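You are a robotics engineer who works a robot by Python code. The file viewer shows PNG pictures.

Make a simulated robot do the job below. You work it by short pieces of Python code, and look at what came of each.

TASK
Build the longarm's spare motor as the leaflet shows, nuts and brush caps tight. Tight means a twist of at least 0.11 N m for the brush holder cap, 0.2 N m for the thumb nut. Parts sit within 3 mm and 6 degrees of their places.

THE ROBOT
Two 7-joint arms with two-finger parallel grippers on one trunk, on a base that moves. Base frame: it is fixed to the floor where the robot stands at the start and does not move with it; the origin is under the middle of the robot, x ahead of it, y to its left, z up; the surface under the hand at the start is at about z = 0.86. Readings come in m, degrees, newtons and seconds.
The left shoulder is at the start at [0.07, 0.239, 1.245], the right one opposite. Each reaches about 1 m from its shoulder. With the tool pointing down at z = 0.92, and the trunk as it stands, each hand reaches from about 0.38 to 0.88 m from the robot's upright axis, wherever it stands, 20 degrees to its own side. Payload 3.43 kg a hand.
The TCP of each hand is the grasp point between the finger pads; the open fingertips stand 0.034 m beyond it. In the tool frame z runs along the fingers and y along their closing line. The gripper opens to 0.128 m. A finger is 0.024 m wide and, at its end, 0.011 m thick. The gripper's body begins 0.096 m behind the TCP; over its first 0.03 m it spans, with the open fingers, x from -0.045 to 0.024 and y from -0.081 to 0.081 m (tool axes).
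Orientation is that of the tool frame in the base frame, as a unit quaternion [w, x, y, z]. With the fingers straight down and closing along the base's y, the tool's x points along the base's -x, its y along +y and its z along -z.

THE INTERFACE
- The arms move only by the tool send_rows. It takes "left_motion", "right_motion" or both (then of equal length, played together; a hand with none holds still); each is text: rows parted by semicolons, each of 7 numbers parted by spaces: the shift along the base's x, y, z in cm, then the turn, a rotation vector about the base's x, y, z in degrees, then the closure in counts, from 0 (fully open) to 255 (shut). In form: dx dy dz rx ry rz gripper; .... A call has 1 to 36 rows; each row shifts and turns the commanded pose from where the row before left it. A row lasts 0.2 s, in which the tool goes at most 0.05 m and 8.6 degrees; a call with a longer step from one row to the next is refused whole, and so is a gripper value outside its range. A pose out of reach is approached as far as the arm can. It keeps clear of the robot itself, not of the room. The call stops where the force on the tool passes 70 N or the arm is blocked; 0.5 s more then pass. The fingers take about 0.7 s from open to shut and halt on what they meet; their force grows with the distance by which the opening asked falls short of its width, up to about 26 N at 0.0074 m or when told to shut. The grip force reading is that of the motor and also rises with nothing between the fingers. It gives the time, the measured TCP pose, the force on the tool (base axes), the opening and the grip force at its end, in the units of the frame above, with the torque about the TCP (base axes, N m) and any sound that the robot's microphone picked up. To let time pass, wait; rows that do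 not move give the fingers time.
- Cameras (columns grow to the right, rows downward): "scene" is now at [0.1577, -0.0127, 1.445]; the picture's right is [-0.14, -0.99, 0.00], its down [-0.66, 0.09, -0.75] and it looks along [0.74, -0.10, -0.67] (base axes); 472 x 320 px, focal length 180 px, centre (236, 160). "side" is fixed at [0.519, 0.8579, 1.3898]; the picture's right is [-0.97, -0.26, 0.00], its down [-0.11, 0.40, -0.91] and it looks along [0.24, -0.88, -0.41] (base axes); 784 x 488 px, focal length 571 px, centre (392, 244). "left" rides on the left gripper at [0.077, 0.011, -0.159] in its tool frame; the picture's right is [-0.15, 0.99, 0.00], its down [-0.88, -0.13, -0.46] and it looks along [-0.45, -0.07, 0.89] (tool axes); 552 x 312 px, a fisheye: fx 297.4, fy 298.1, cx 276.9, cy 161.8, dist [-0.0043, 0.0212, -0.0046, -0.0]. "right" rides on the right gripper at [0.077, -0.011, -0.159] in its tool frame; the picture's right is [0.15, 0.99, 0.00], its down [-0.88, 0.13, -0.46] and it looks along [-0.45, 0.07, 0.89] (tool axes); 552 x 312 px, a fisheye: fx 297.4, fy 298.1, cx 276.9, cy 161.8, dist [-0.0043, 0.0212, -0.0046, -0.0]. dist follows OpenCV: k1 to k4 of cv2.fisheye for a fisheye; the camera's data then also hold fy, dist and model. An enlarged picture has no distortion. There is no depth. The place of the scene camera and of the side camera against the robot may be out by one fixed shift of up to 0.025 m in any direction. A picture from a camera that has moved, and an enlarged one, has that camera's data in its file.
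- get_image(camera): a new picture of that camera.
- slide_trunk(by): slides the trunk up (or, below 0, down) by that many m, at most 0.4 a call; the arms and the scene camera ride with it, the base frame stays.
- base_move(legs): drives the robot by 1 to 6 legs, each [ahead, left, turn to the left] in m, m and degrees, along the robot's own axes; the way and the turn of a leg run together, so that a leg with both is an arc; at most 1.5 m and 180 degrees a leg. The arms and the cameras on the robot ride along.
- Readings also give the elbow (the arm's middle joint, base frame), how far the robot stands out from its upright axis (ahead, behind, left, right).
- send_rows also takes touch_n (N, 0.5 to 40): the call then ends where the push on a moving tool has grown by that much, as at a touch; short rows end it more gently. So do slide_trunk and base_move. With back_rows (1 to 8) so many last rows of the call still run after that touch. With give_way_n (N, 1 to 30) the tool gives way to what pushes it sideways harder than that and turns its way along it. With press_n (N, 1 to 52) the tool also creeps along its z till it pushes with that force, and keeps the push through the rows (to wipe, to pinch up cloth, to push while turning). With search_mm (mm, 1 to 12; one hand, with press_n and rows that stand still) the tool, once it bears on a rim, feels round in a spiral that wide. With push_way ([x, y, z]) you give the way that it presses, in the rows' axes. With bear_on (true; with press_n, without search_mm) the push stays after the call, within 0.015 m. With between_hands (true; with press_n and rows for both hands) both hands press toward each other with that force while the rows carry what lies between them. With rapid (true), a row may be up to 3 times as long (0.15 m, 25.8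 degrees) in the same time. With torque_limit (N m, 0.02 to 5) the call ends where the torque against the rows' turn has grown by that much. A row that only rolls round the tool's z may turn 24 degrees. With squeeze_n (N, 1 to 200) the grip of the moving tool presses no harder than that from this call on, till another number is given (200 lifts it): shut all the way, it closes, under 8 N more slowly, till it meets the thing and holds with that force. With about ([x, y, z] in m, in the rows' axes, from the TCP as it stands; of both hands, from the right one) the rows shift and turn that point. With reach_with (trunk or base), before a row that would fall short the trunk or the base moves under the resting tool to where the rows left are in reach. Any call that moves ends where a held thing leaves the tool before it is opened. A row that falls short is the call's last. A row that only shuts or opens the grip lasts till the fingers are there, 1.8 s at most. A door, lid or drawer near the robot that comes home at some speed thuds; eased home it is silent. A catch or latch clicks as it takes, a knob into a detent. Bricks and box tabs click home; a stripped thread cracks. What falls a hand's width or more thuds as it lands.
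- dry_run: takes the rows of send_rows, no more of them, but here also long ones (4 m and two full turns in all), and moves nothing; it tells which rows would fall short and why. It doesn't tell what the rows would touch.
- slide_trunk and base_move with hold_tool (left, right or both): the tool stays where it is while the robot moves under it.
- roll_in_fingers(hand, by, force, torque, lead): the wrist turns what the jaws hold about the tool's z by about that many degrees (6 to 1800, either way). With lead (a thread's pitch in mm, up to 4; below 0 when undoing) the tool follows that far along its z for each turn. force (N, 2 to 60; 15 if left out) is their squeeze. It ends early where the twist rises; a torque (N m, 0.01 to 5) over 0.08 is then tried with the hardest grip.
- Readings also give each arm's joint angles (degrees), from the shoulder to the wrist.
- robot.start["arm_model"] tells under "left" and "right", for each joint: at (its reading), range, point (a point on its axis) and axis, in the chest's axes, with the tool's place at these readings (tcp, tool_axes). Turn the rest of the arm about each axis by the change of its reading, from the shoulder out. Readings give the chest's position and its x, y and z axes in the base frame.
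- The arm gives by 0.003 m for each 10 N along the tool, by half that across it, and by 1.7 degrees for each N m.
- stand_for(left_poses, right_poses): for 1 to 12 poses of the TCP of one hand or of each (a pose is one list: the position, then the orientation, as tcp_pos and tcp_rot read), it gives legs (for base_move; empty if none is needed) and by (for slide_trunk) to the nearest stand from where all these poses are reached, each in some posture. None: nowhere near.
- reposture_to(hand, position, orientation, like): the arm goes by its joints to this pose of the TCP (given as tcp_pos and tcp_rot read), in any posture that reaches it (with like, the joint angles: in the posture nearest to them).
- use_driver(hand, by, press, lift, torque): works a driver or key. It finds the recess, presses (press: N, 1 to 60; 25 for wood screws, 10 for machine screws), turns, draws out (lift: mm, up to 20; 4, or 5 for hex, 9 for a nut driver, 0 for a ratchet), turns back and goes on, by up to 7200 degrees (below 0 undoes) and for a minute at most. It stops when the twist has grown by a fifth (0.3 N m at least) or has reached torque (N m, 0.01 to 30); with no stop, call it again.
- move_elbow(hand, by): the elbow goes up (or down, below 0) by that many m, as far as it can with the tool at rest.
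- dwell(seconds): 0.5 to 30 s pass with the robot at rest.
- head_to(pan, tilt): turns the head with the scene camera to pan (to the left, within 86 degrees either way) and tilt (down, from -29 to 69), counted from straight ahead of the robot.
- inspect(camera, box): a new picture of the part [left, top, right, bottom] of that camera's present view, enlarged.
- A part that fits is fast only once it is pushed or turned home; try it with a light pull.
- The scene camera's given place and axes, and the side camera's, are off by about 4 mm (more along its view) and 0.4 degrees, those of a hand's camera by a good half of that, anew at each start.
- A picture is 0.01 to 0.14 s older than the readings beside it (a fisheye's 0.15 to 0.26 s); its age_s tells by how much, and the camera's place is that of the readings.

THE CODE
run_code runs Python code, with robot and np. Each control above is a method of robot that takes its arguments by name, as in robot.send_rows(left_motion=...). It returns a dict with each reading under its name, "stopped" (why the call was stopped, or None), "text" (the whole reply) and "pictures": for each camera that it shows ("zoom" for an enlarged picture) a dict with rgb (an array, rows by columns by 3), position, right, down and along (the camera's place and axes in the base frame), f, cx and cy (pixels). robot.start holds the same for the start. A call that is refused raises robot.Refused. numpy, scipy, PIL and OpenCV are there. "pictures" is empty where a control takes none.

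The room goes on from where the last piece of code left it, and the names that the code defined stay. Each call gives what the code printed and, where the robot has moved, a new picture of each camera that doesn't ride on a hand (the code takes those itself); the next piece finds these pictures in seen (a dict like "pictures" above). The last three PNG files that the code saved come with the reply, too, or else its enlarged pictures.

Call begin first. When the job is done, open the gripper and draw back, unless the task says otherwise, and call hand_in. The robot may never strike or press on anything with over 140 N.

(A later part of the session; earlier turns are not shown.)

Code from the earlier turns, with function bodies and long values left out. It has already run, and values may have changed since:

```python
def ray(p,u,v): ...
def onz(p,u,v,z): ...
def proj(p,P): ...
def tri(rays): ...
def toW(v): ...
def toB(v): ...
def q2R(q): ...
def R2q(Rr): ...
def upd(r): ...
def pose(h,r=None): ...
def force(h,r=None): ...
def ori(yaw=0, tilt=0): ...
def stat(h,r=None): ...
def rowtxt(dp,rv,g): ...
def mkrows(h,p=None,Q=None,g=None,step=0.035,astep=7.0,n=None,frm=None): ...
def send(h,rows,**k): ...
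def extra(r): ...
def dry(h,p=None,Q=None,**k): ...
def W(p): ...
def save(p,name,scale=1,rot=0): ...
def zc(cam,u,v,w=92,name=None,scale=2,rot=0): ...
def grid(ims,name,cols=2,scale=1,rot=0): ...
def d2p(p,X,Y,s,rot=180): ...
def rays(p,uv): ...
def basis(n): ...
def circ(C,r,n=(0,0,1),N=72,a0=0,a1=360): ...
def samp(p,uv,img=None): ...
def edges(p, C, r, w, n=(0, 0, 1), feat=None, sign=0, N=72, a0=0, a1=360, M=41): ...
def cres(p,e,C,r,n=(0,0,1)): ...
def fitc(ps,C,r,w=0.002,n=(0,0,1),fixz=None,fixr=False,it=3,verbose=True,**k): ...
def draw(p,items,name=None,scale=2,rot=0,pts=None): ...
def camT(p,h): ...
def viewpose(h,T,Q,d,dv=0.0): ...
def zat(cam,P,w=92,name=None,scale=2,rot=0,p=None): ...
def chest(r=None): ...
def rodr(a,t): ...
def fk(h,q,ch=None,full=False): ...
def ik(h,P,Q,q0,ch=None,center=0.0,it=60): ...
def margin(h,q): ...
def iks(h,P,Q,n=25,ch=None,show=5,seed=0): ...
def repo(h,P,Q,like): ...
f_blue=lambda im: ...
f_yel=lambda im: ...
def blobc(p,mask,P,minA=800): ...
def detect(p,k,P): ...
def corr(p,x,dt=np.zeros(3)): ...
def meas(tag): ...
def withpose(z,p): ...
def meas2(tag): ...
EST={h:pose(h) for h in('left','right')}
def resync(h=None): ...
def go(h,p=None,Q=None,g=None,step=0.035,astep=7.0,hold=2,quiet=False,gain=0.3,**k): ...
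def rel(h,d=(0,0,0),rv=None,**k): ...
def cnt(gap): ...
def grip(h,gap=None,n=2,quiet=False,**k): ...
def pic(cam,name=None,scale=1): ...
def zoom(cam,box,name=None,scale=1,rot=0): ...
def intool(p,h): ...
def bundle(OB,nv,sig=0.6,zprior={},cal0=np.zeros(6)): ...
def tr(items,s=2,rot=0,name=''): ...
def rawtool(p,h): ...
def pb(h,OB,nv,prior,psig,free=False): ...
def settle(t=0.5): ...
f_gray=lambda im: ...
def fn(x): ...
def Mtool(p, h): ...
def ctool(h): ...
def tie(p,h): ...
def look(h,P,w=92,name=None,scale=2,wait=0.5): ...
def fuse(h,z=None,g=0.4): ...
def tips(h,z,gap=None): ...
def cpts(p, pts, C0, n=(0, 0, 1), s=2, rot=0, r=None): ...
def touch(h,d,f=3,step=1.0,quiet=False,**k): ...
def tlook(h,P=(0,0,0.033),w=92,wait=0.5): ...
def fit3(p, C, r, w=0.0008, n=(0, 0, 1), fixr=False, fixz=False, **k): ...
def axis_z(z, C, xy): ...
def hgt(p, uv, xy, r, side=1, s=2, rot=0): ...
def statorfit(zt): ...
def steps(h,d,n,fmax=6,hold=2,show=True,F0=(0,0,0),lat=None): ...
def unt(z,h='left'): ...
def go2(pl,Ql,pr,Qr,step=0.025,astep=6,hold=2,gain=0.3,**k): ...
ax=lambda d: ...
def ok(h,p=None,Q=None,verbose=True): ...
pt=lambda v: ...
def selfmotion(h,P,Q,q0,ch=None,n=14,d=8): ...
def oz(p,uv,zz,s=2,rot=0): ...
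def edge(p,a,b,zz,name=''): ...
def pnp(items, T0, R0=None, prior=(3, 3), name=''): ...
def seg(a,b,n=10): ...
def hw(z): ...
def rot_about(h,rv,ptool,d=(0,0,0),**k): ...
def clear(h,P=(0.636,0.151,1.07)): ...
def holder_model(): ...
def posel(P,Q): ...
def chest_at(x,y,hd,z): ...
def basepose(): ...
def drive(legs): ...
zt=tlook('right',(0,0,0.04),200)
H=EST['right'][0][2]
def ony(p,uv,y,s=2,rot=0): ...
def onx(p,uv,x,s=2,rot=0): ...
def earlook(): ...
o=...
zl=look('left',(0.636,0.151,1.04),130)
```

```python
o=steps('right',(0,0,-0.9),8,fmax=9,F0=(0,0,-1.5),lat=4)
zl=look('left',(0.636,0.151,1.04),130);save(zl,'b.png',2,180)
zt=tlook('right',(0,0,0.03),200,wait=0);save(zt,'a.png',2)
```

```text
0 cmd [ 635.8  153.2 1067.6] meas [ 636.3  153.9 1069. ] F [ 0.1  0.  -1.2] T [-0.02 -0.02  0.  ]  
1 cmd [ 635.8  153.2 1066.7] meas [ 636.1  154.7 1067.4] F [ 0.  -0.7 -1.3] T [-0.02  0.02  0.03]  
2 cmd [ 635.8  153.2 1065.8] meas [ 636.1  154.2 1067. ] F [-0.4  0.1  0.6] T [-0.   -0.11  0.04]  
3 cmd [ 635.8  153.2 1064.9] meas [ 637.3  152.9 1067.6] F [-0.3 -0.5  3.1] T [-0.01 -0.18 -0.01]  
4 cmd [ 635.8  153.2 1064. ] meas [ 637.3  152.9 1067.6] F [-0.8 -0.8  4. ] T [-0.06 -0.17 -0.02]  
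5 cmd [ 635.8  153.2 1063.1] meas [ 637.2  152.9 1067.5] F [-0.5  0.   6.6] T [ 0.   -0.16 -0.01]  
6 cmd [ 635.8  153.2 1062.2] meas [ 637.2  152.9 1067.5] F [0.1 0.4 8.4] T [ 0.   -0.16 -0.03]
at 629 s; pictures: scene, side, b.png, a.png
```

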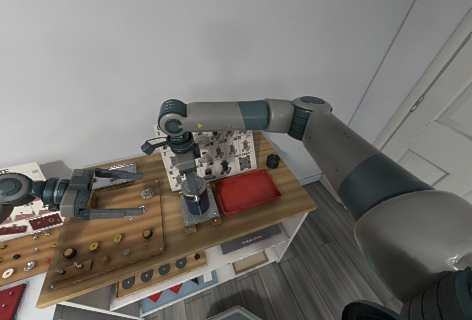

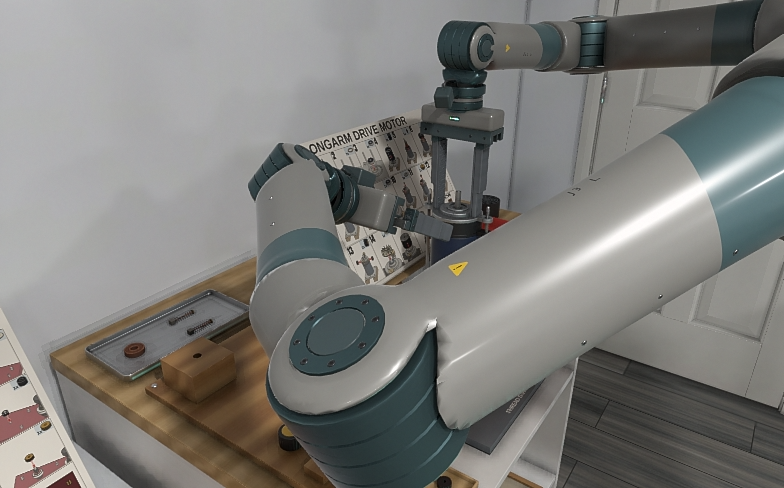

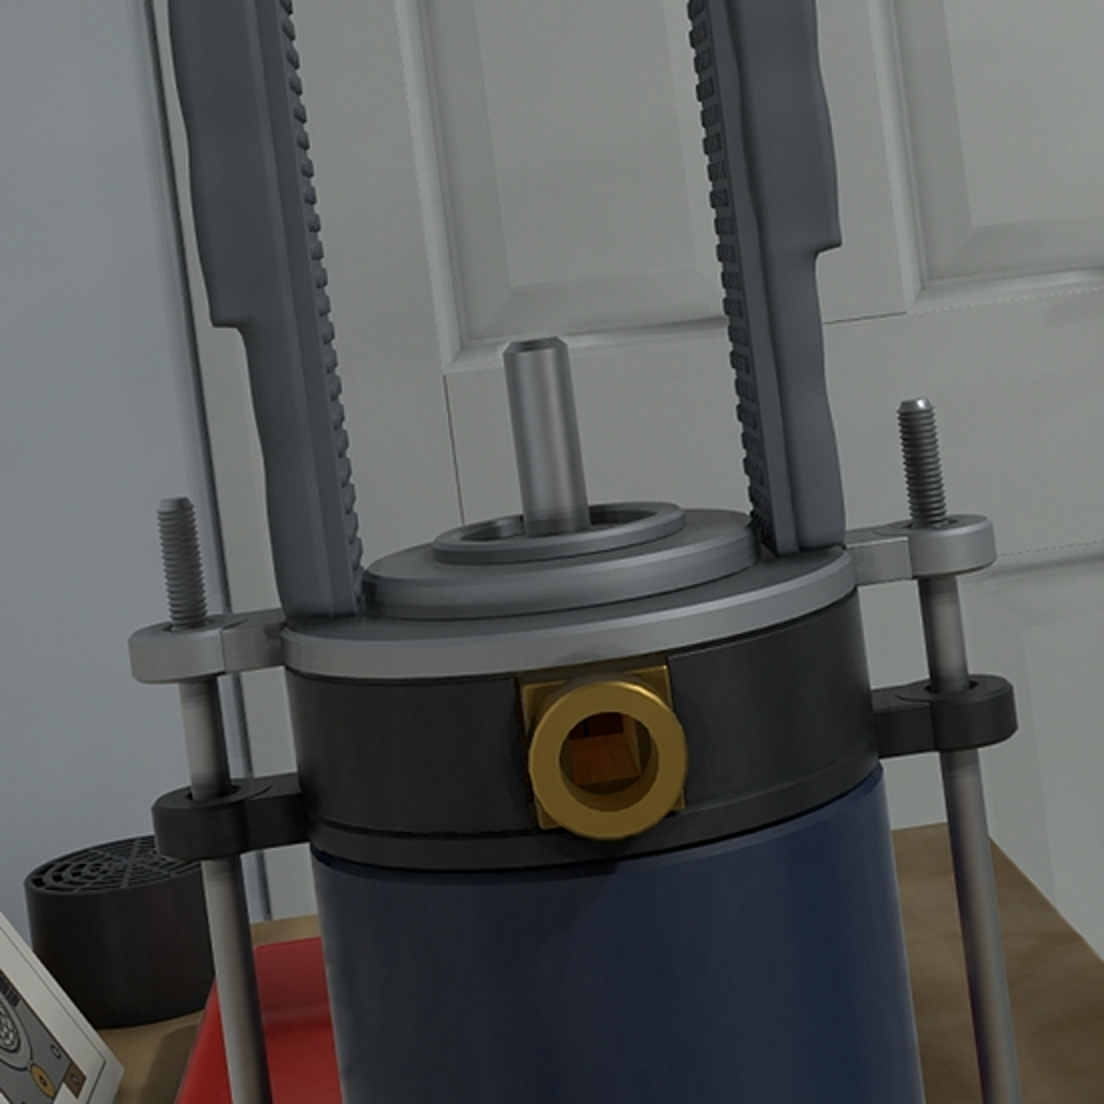

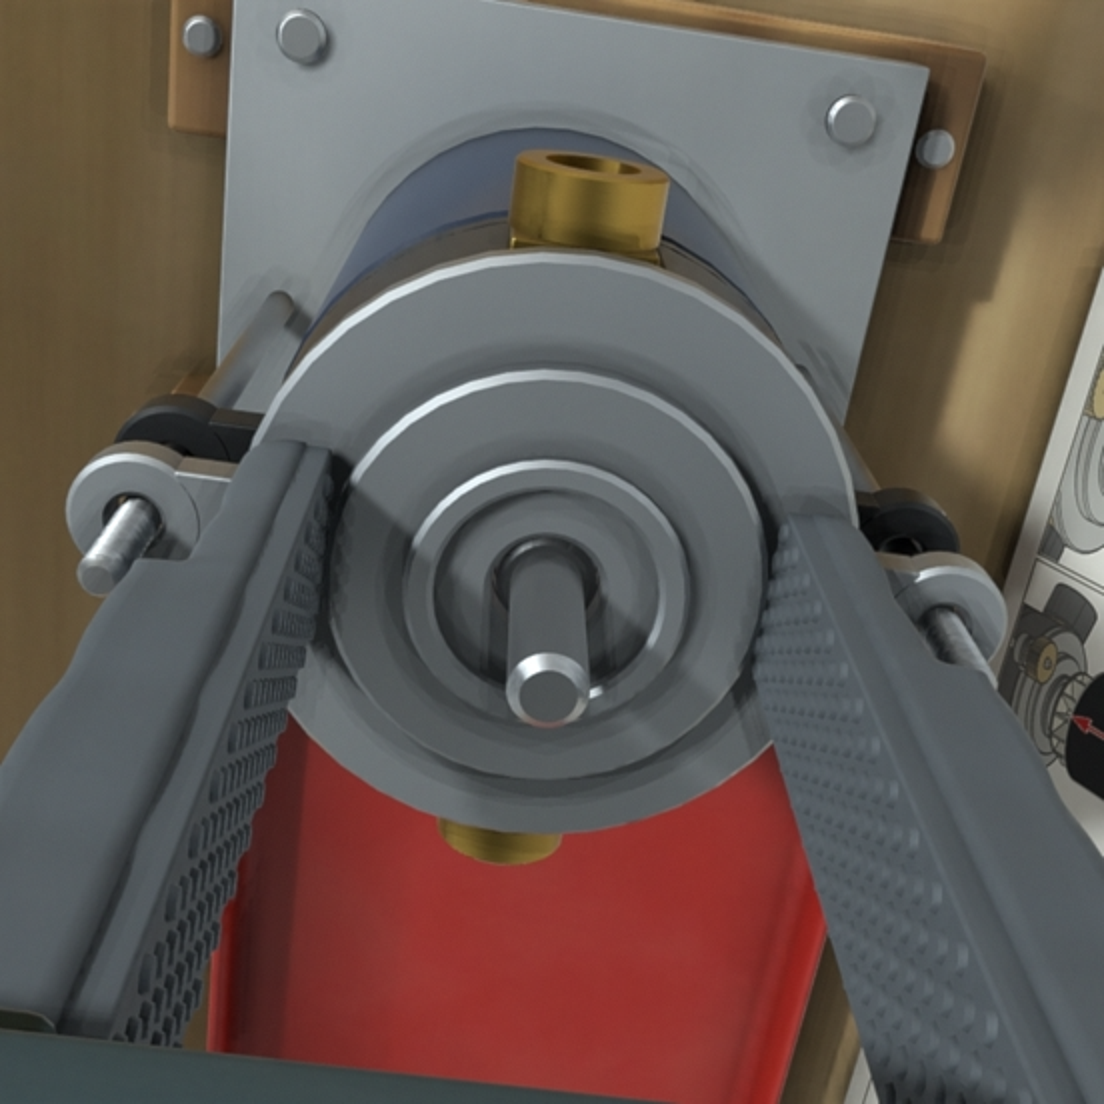

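```python
rel('right',(0,0,3.2),quiet=True,gain=0);stat('right')
grip('right',0.068,n=5)
rel('right',(0,0,25),step=0.006,quiet=True)
rel('right',(0,0,40),step=0.015)
zl=look('left',(0.636,0.151,1.04),130);save(zl,'b.png',2,180)
P=(0.636,0.075,1.135)
if ok('right',P,ori(270)): go('right',P,ori(270),g=0,step=0.02)
zA=look('right',(0.636,0.151,1.04),170,'a.png')
```

```text
right p=[0.6373 0.1528 1.0675] z=[ 0.002 -0.001 -1.   ] y=[ 1.    -0.002  0.002] F=[0.1 1.  2.7] T=[ 0.01 -0.18  0.  ] gap=0.0606 gf=20.8 stop=None
  >> right joints allow a turn about the tool's z of: [180.0, -160.0]
right p=[0.6372 0.1528 1.0673] z=[ 0.    -0.003 -1.   ] y=[ 1.    -0.002  0.   ] F=[ 0.2 -0.5  2.3] T=[-0.07 -0.02 -0.02] gap=0.0677 gf=0.1 stop=None
  >> right joints allow a turn about the tool's z of: [180.0, -160.0]
right p=[0.6362 0.1547 1.1311] z=[-0.001 -0.002 -1.   ] y=[ 1.    -0.002 -0.001] F=[-0.3 -0.1  0.5] T=[-0.01  0.03  0.03] gap=0.0677 gf=0.1 stop=None
     err [0.3 1.5 0.7] [-0.06 -0.    0.1 ]
  >> right joints allow a turn about the tool's z of: [180.0, -150.0]
right p=[0.6353 0.0741 1.1363] z=[-0.001 -0.002 -1.   ] y=[ 1.    -0.002 -0.001] F=[-0.1 -0.5  0.2] T=[ 0.02 -0.    0.03] gap=0.1277 gf=0.0 stop=None
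     err [-0.7 -0.9  1.3] [-0.09  0.07 -0.11]
at 636 s; pictures: scene, side, b.png, a.png
```

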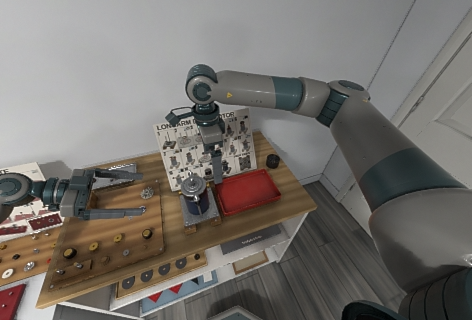

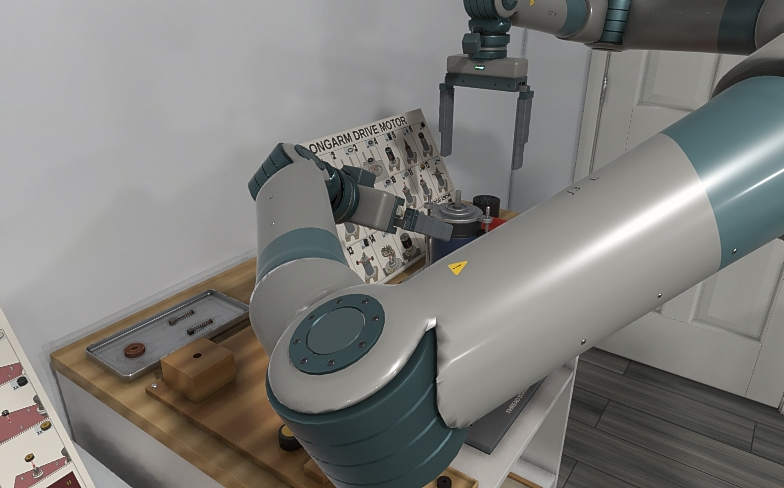

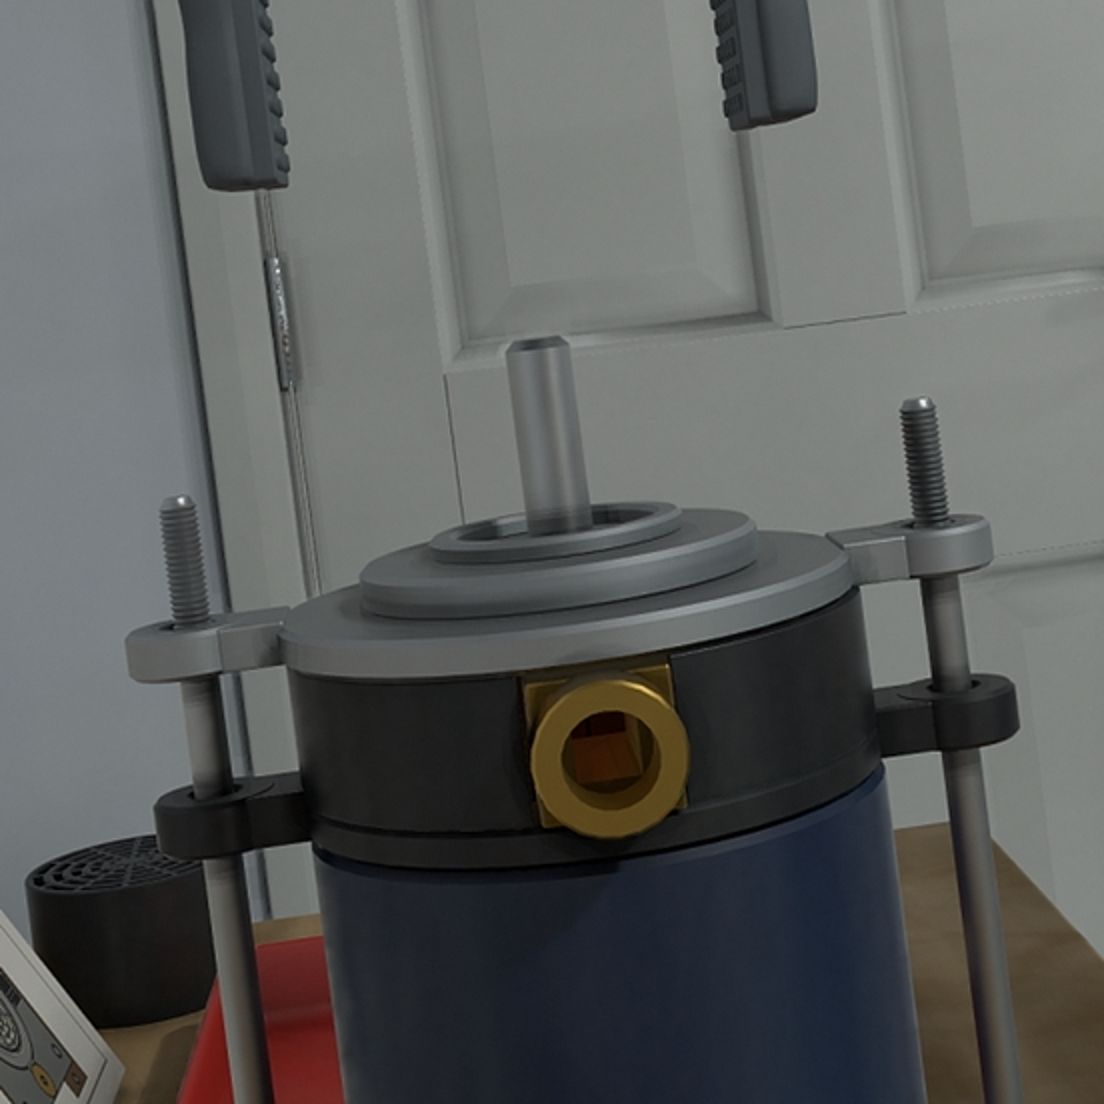

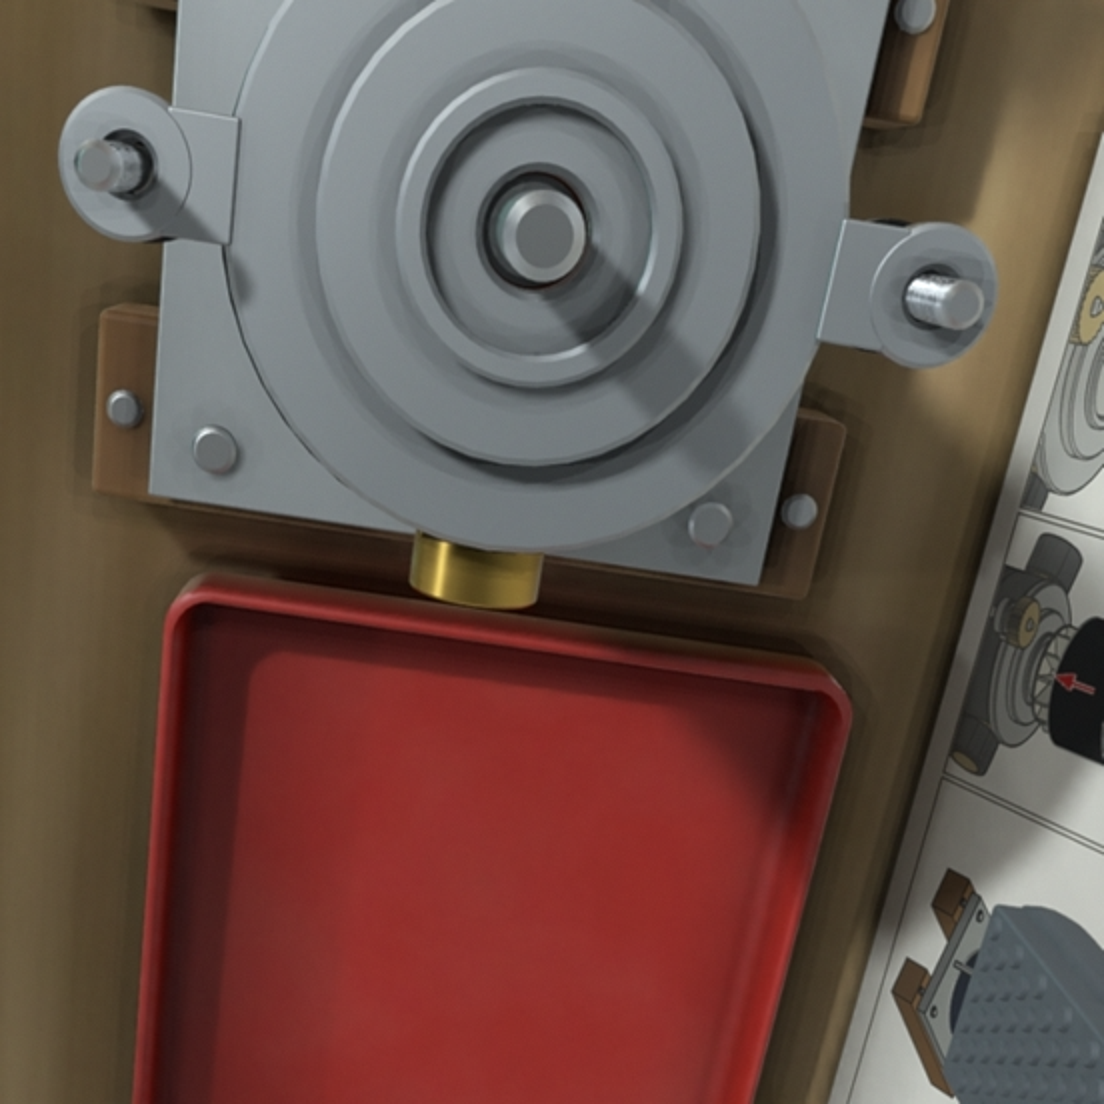

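```python
Cp,rp,_=fitc(zA,(0.636,0.151,1.041),0.019,0.001);Cs,rs,_=fitc(zA,(0.636,0.151,1.069),0.005,0.001)
for P,Q in (((0.63,0.38,1.10),ori(-60,30)),((0.66,0.39,1.06),ori(0,0)),((0.7057,0.3722,0.96),ori(0,0))):
    if not ok('left',P,Q): break
    r=go('left',P,Q,step=0.025,astep=7,g=cnt(0.042),quiet=True)
stat('left')
for P,Q in (((0.62,-0.03,1.14),ori(190,0)),((0.62,-0.05,1.12),ori(130,25)),((0.636,-0.03,1.075),ori(90,62))):
    if not ok('right',P,Q): break
    r=go('right',P,Q,step=0.025,astep=7,quiet=True)
stat('right');clear('right')
z=look('left',(0.7057,0.3722,0.881),110)
C,r_,_=fitc(z,(0.7057,0.3722,0.881),0.01235,0.002,feat=f_blue,sign=-1,fixr=True,fixz=True)
draw(z,[circ(C,r_),circ(C,0.015)],'a.png');
zr=look('right',(0.636,0.151,1.045),130,wait=0);save(zr,'b.png',2,180)
```

```text
circle [0.6355 0.1508 1.041 ] dia 38.72 mad 0.031 n 69
circle [0.6348 0.1509 1.069 ] dia 9.98 mad 0.032 n 73
left p=[0.7063 0.3717 0.9609] z=[-0.001  0.004 -1.   ] y=[0.001 1.    0.004] F=[ 0.3 -0.1 -0.6] T=[0.01 0.05 0.01] gap=0.0418 gf=0.0 stop=None
right p=[ 0.622  -0.0531  1.121 ] z=[-0.271  0.325 -0.906] y=[-0.767 -0.642 -0.002] F=[ 0.1  0.2 -0. ] T=[0.01 0.04 0.01] gap=0.1277 gf=0.2 stop=None
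     err [ 2.  -3.1  1. ] [ 0.09 -0.04 -0.07]
right p=[ 0.6348 -0.0301  1.0755] z=[-0.001  0.882 -0.47 ] y=[-1.     0.001  0.003] F=[-0.   0.1  0. ] T=[ 0.04  0.   -0.04] gap=0.1277 gf=0.2 stop=None
right q [53.1, 60.1, -63.8, 99.2, -49.6, 57.3, 104.7] elbow [ 0.34  -0.408  1.22 ] link distances [0.586 0.408]
circle [0.7057 0.3733 0.881 ] dia 24.7 mad 0.089 n 74
at 652 s; pictures: scene, side, a.png, b.png
```

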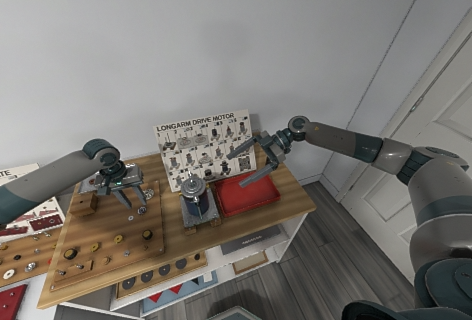

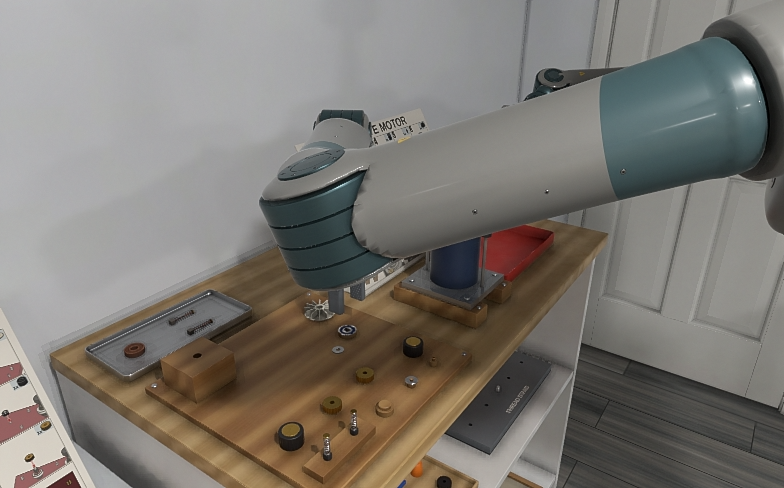

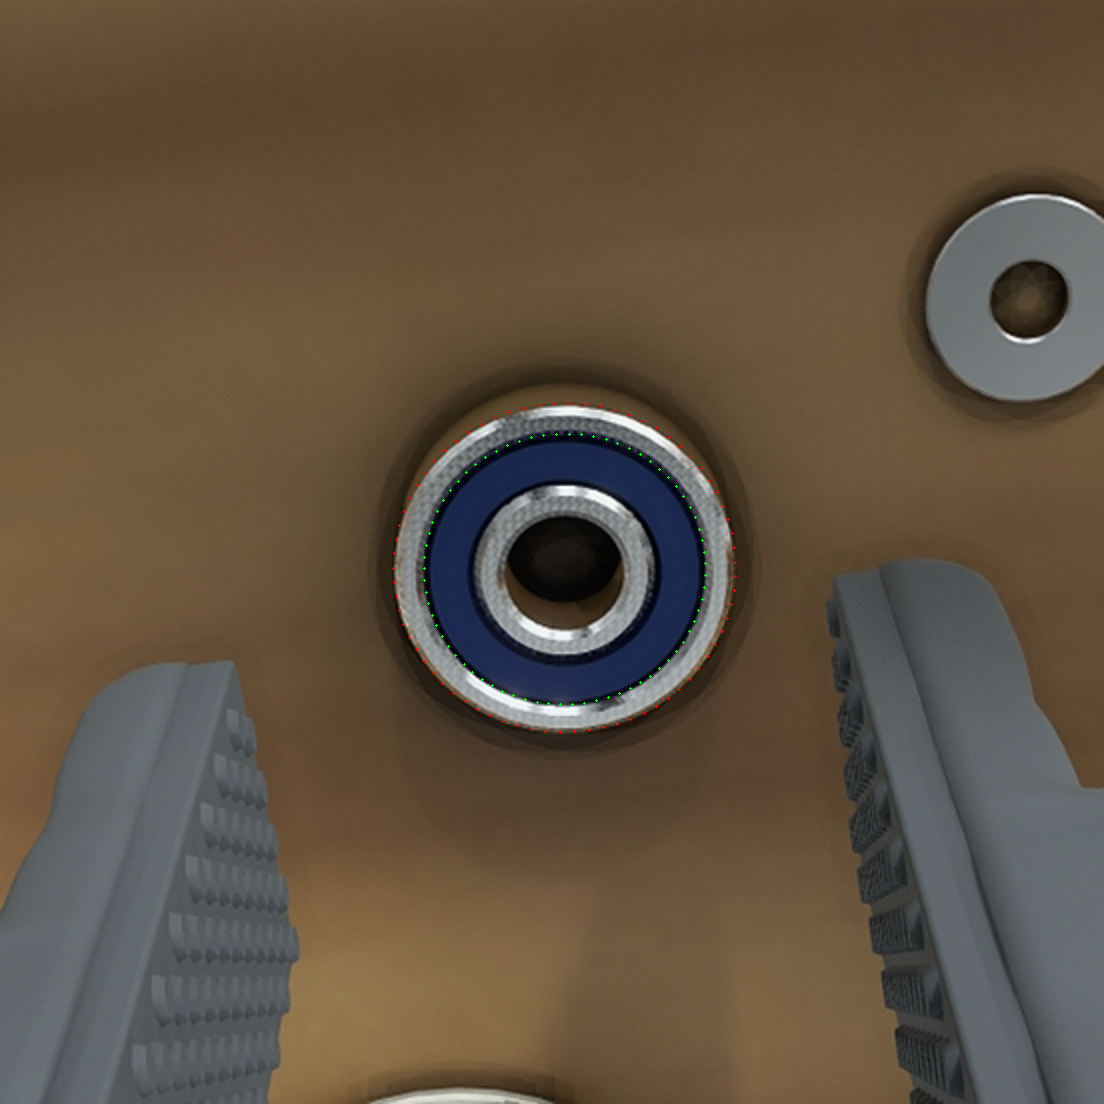

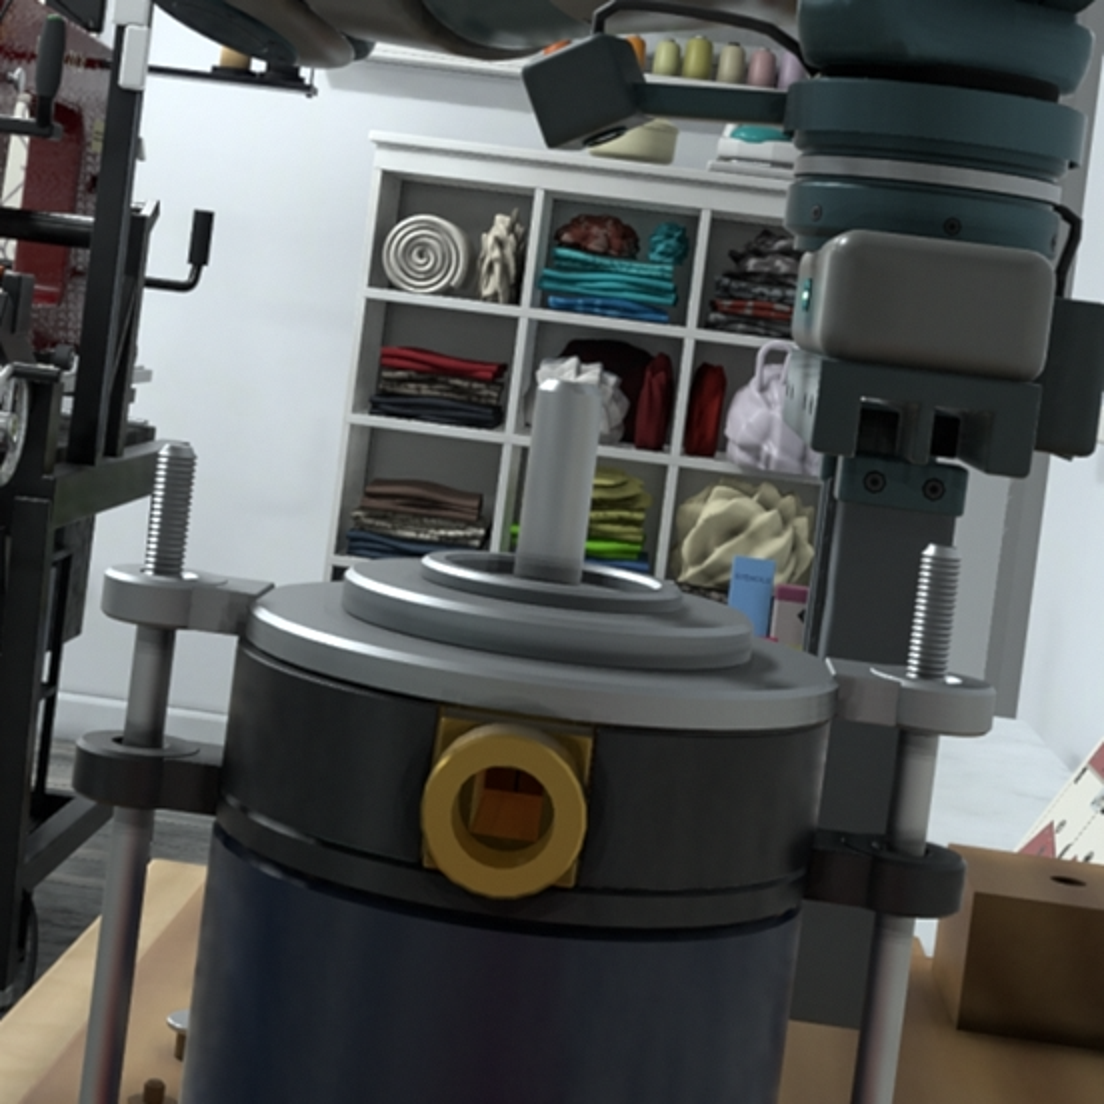

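```python
W1,rw,_=fitc(z,(0.6895,0.4152,0.8736),0.009,0.002,a0=0,a1=360);print('w1',W1)
go('left',(0.7057,0.3729,0.925),ori(0),step=0.012,quiet=True)
zt=tlook('left',(0,0,0.04),92);C,_,_=fitc(zt,(0,0,EST['left'][0][2]-0.881),0.01235,0.002,feat=f_blue,sign=-1,fixr=True)
d=EST['left'][1].apply([C[0],C[1],0]);print('offset',d*1e3,'height',C[2])
go('left',(EST['left'][0][0]+d[0],EST['left'][0][1]+d[1],0.9102),ori(0),step=0.004,quiet=True);stat('left')
zt=tlook('left',(0,0,0.03),92);C,_,_=fitc(zt,(0,0,0.0293),0.01235,0.002,feat=f_blue,sign=-1,fixr=True)
if abs(C[0])<0.002 and abs(C[1])<0.002:
    grip('left',None,n=7,squeeze_n=15)
    rel('left',(0,0,12),step=0.003)
    zt=tlook('left',(0,0,0.03),92);CB,_,_=fitc(zt,(0,0,0.0293),0.01235,0.002,feat=f_blue,sign=-1,fixr=True)
    draw(zt,[circ(CB,0.01235),*tips('left',zt)],'a.png');
```

```text
circle [0.6898 0.4164 0.8736] dia 17.83 mad 0.023 n 57
w1 [0.6898 0.4164 0.8736]
circle [ 0.0006 -0.0006  0.0437] dia 24.7 mad 0.094 n 73
offset [-0.6195 -0.6424 -0.0011] height 0.043725283153861275
left p=[0.7057 0.373  0.9101] z=[ 0.004  0.003 -1.   ] y=[0.001 1.    0.003] F=[ 0.4  0.1 -0. ] T=[0.02 0.03 0.01] gap=0.0418 gf=0.0 stop=None
circle [ 0.0001 -0.001   0.0284] dia 24.7 mad 0.1 n 74
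  >> left joints allow a turn about the tool's z of: [230.0, -140.0]
left p=[0.7056 0.3729 0.9113] z=[-0.002 -0.    -1.   ] y=[ 0.001  1.    -0.   ] F=[0.2 0.1 0.1] T=[-0.   -0.02 -0.01] gap=0.0288 gf=14.9 stop=None
  >> left joints allow a turn about the tool's z of: [230.0, -140.0]
left p=[0.7058 0.3735 0.9229] z=[-0.002 -0.    -1.   ] y=[ 0.001  1.    -0.   ] F=[-0.2  0.1 -0.4] T=[ 0.04 -0.05  0.03] gap=0.0288 gf=15.4 stop=None
     err [0.8 1.1 0.7] [-0.07  0.17 -0.03]
circle [0.0004 0.0001 0.0285] dia 24.7 mad 0.071 n 76
at 661 s; pictures: scene, side, a.png
```

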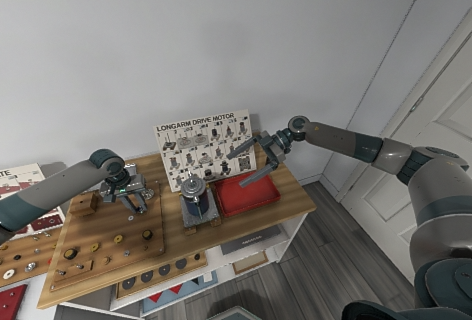

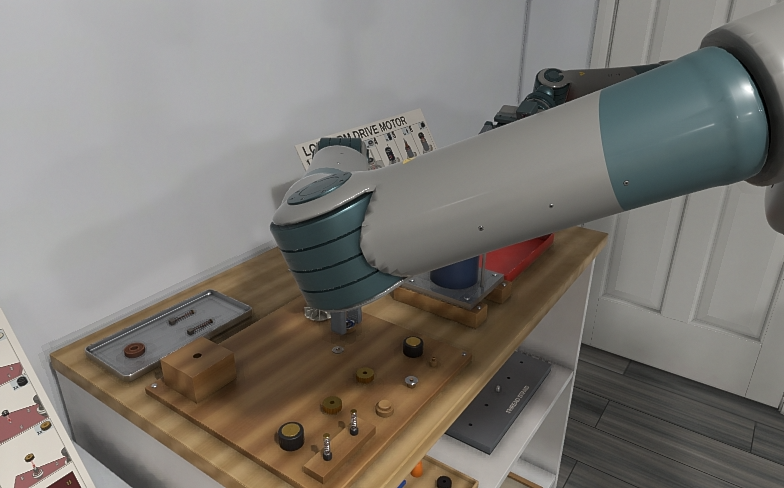

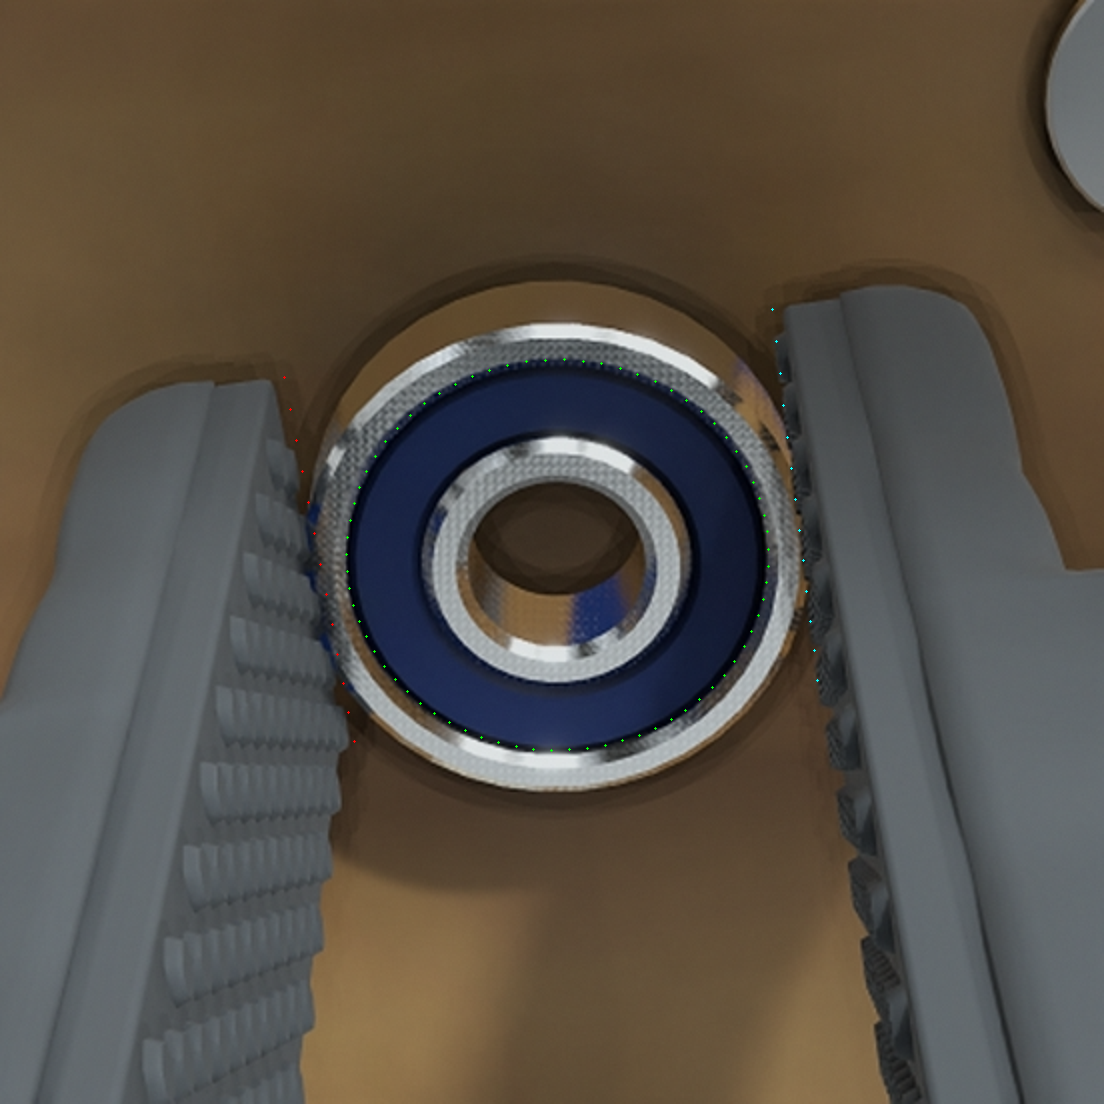

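```python
for P,s in (((0.69,0.36,1.10),0.03),((0.65,0.25,1.135),0.03),((0.6358,0.151,1.13),0.025),((0.6358,0.151,1.112),0.006)):
    if not ok('left',P,ori(0)): break
    r=go('left',P,ori(0),step=s,quiet=True)
stat('left')
zt=tlook('left',(0,0,0.035),92);CB,_,_=fitc(zt,(0,0,0.0285),0.01235,0.002,feat=f_blue,sign=-1,fixr=True)
H=EST['left'][0][2]
draw(zt,[circ((CB[0],CB[1],H-1.070),0.0035,N=24),circ((CB[0],CB[1],H-1.0685),0.005,N=24),circ((CB[0],CB[1],H-1.041),0.019),circ((CB[0],CB[1],H-1.0365),0.030)],'a.png')
zr=look('right',(0.636,0.151,1.07),60,wait=0);save(zr,'b.png',2,180)
```

```text
left p=[0.6353 0.1506 1.1122] z=[-0.002 -0.    -1.   ] y=[ 0.001  1.    -0.   ] F=[-0.1  0.5 -0.5] T=[-0.05 -0.02  0.03] gap=0.0288 gf=15.2 stop=None
circle [0.0007 0.0003 0.0276] dia 24.7 mad 0.072 n 73
at 668 s; pictures: scene, side, a.png, b.png
```

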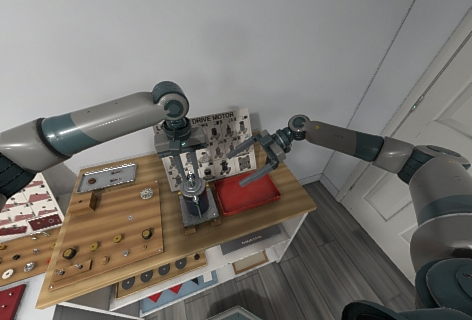

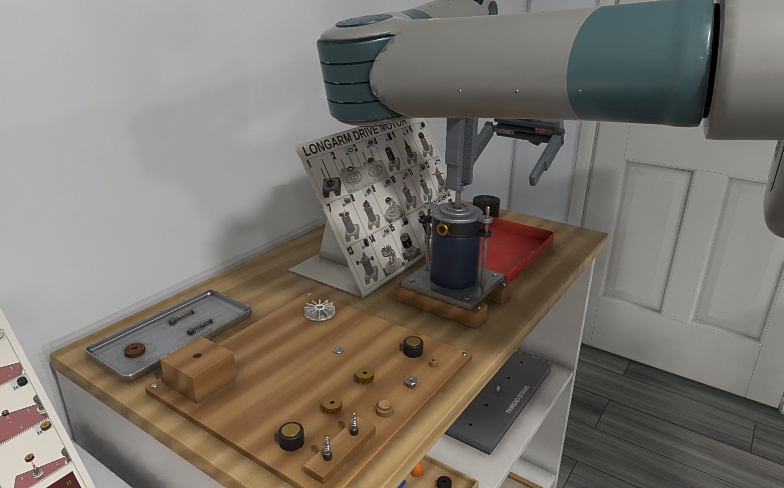

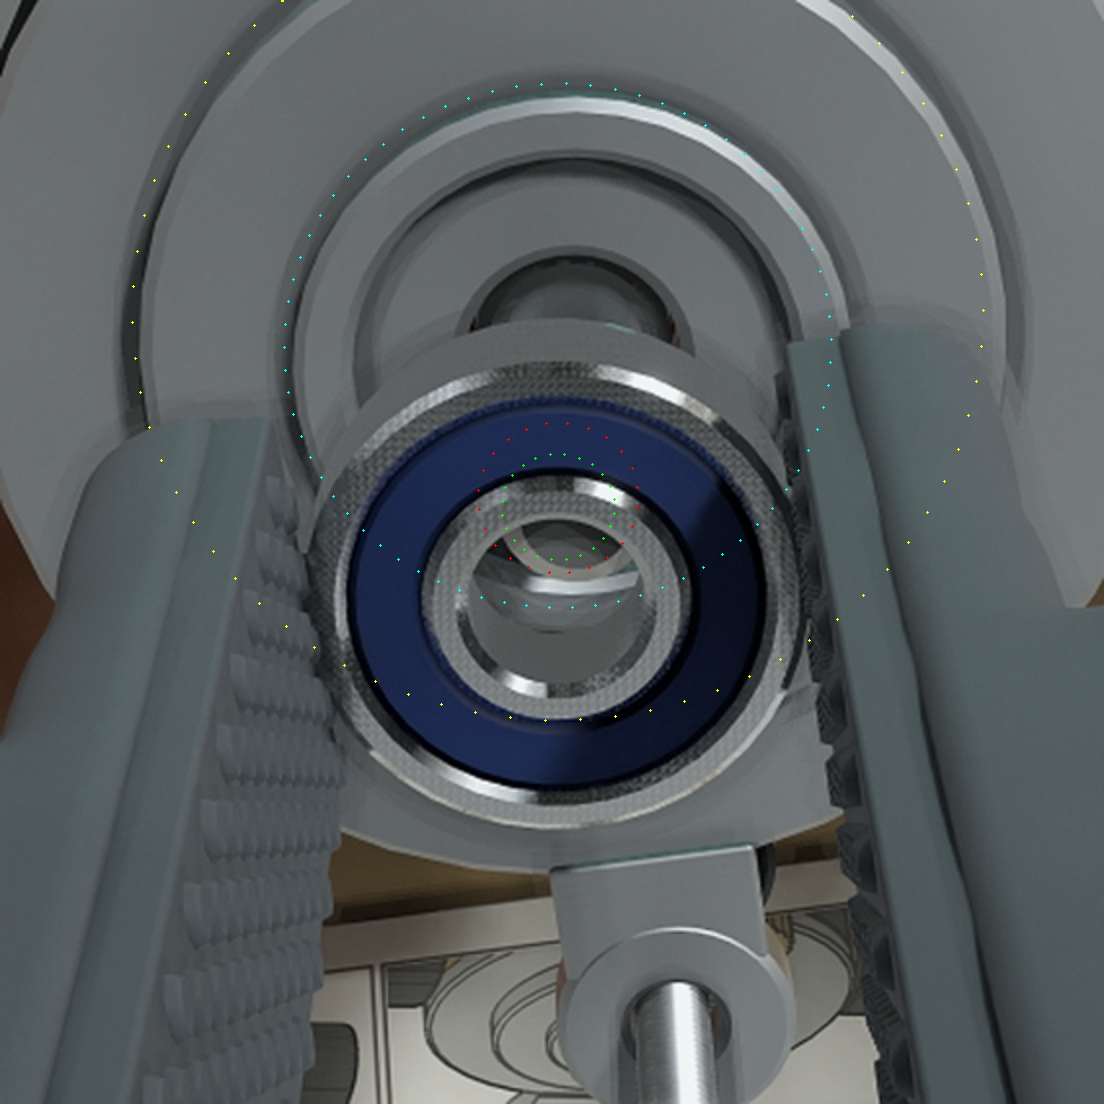

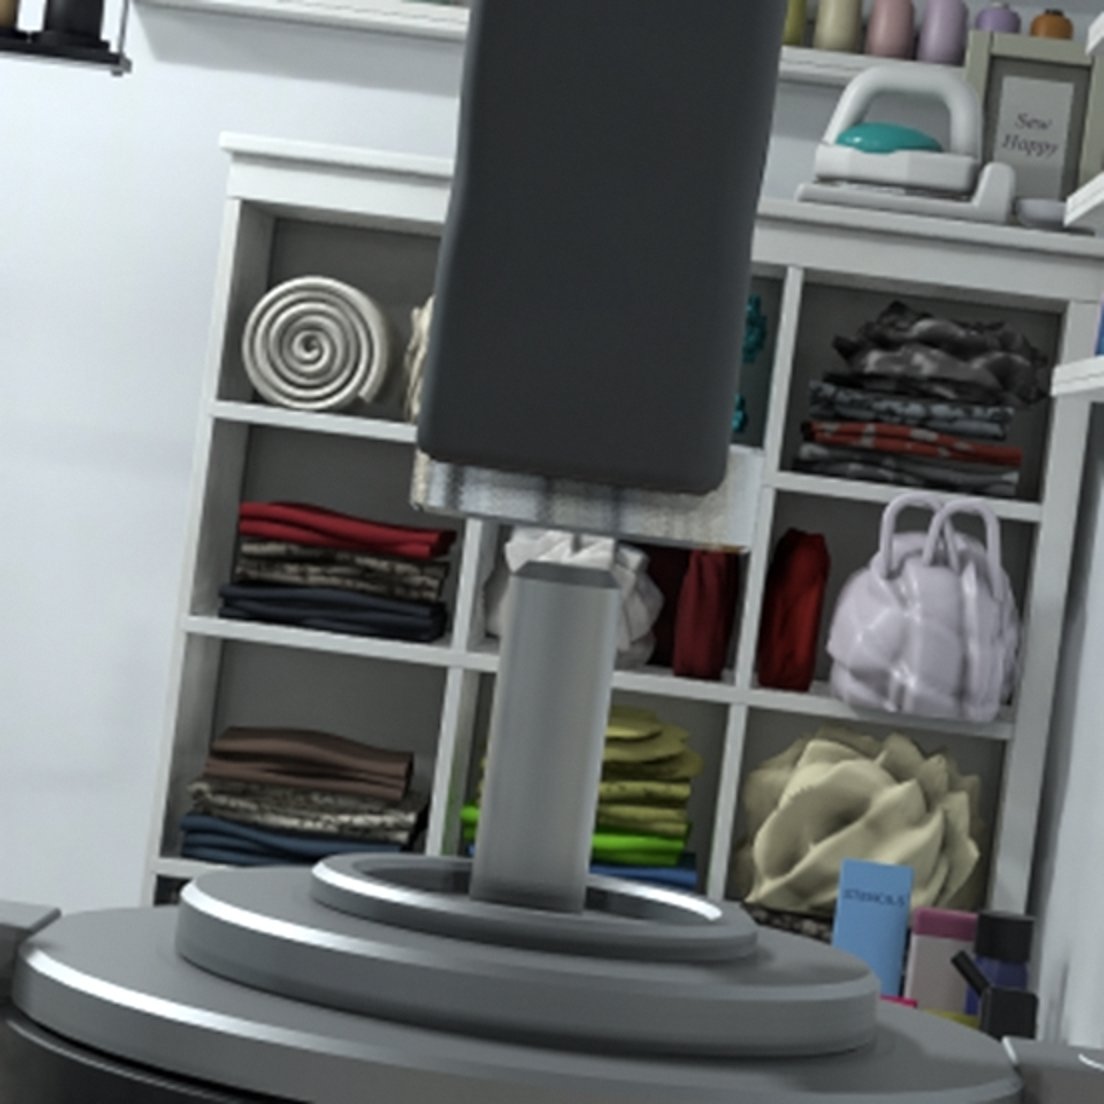

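```python
rel('left',(-0.7,0.9,-1.5),quiet=True,gain=0)
o=steps('left',(0,0,-1.3),7,fmax=2.5,F0=(0,0,-0.4),lat=2.5)
zt=tlook('left',(0,0,0.035),92);save(zt,'a.png',2)
zr=look('right',(0.636,0.151,1.06),60,wait=0);save(zr,'b.png',2,180)
```

```text
0 cmd [ 635.   151.8 1109.3] meas [ 635.2  150.2 1107.5] F [-0.4 -0.  -0.4] T [0.03 0.04 0.03]  
1 cmd [ 635.   151.8 1108. ] meas [ 634.6  150.5 1107.3] F [-0.3 -0.   0. ] T [0.   0.02 0.01]  
2 cmd [ 635.   151.8 1106.7] meas [ 636.3  151.  1106.6] F [-0.3  0.2 -0.2] T [-0.03  0.02 -0.01]  
3 cmd [ 635.   151.8 1105.4] meas [ 635.6  150.9 1104. ] F [-0.4  0.2  0.4] T [ 0.04  0.07 -0.02]  
4 cmd [ 635.   151.8 1104.1] meas [ 637.3  150.2 1104.2] F [-0.1  0.3  0.1] T [0.01 0.01 0.  ]  
5 cmd [ 635.   151.8 1102.8] meas [ 636.   151.3 1102.4] F [-0.3  0.5 -0.4] T [0.03 0.02 0.01]  
6 cmd [ 635.   151.8 1101.5] meas [ 636.   150.7 1101.9] F [-0.2  0.5 -0.2] T [-0.03  0.04  0.02]
at 674 s; pictures: scene, side, a.png, b.png
```

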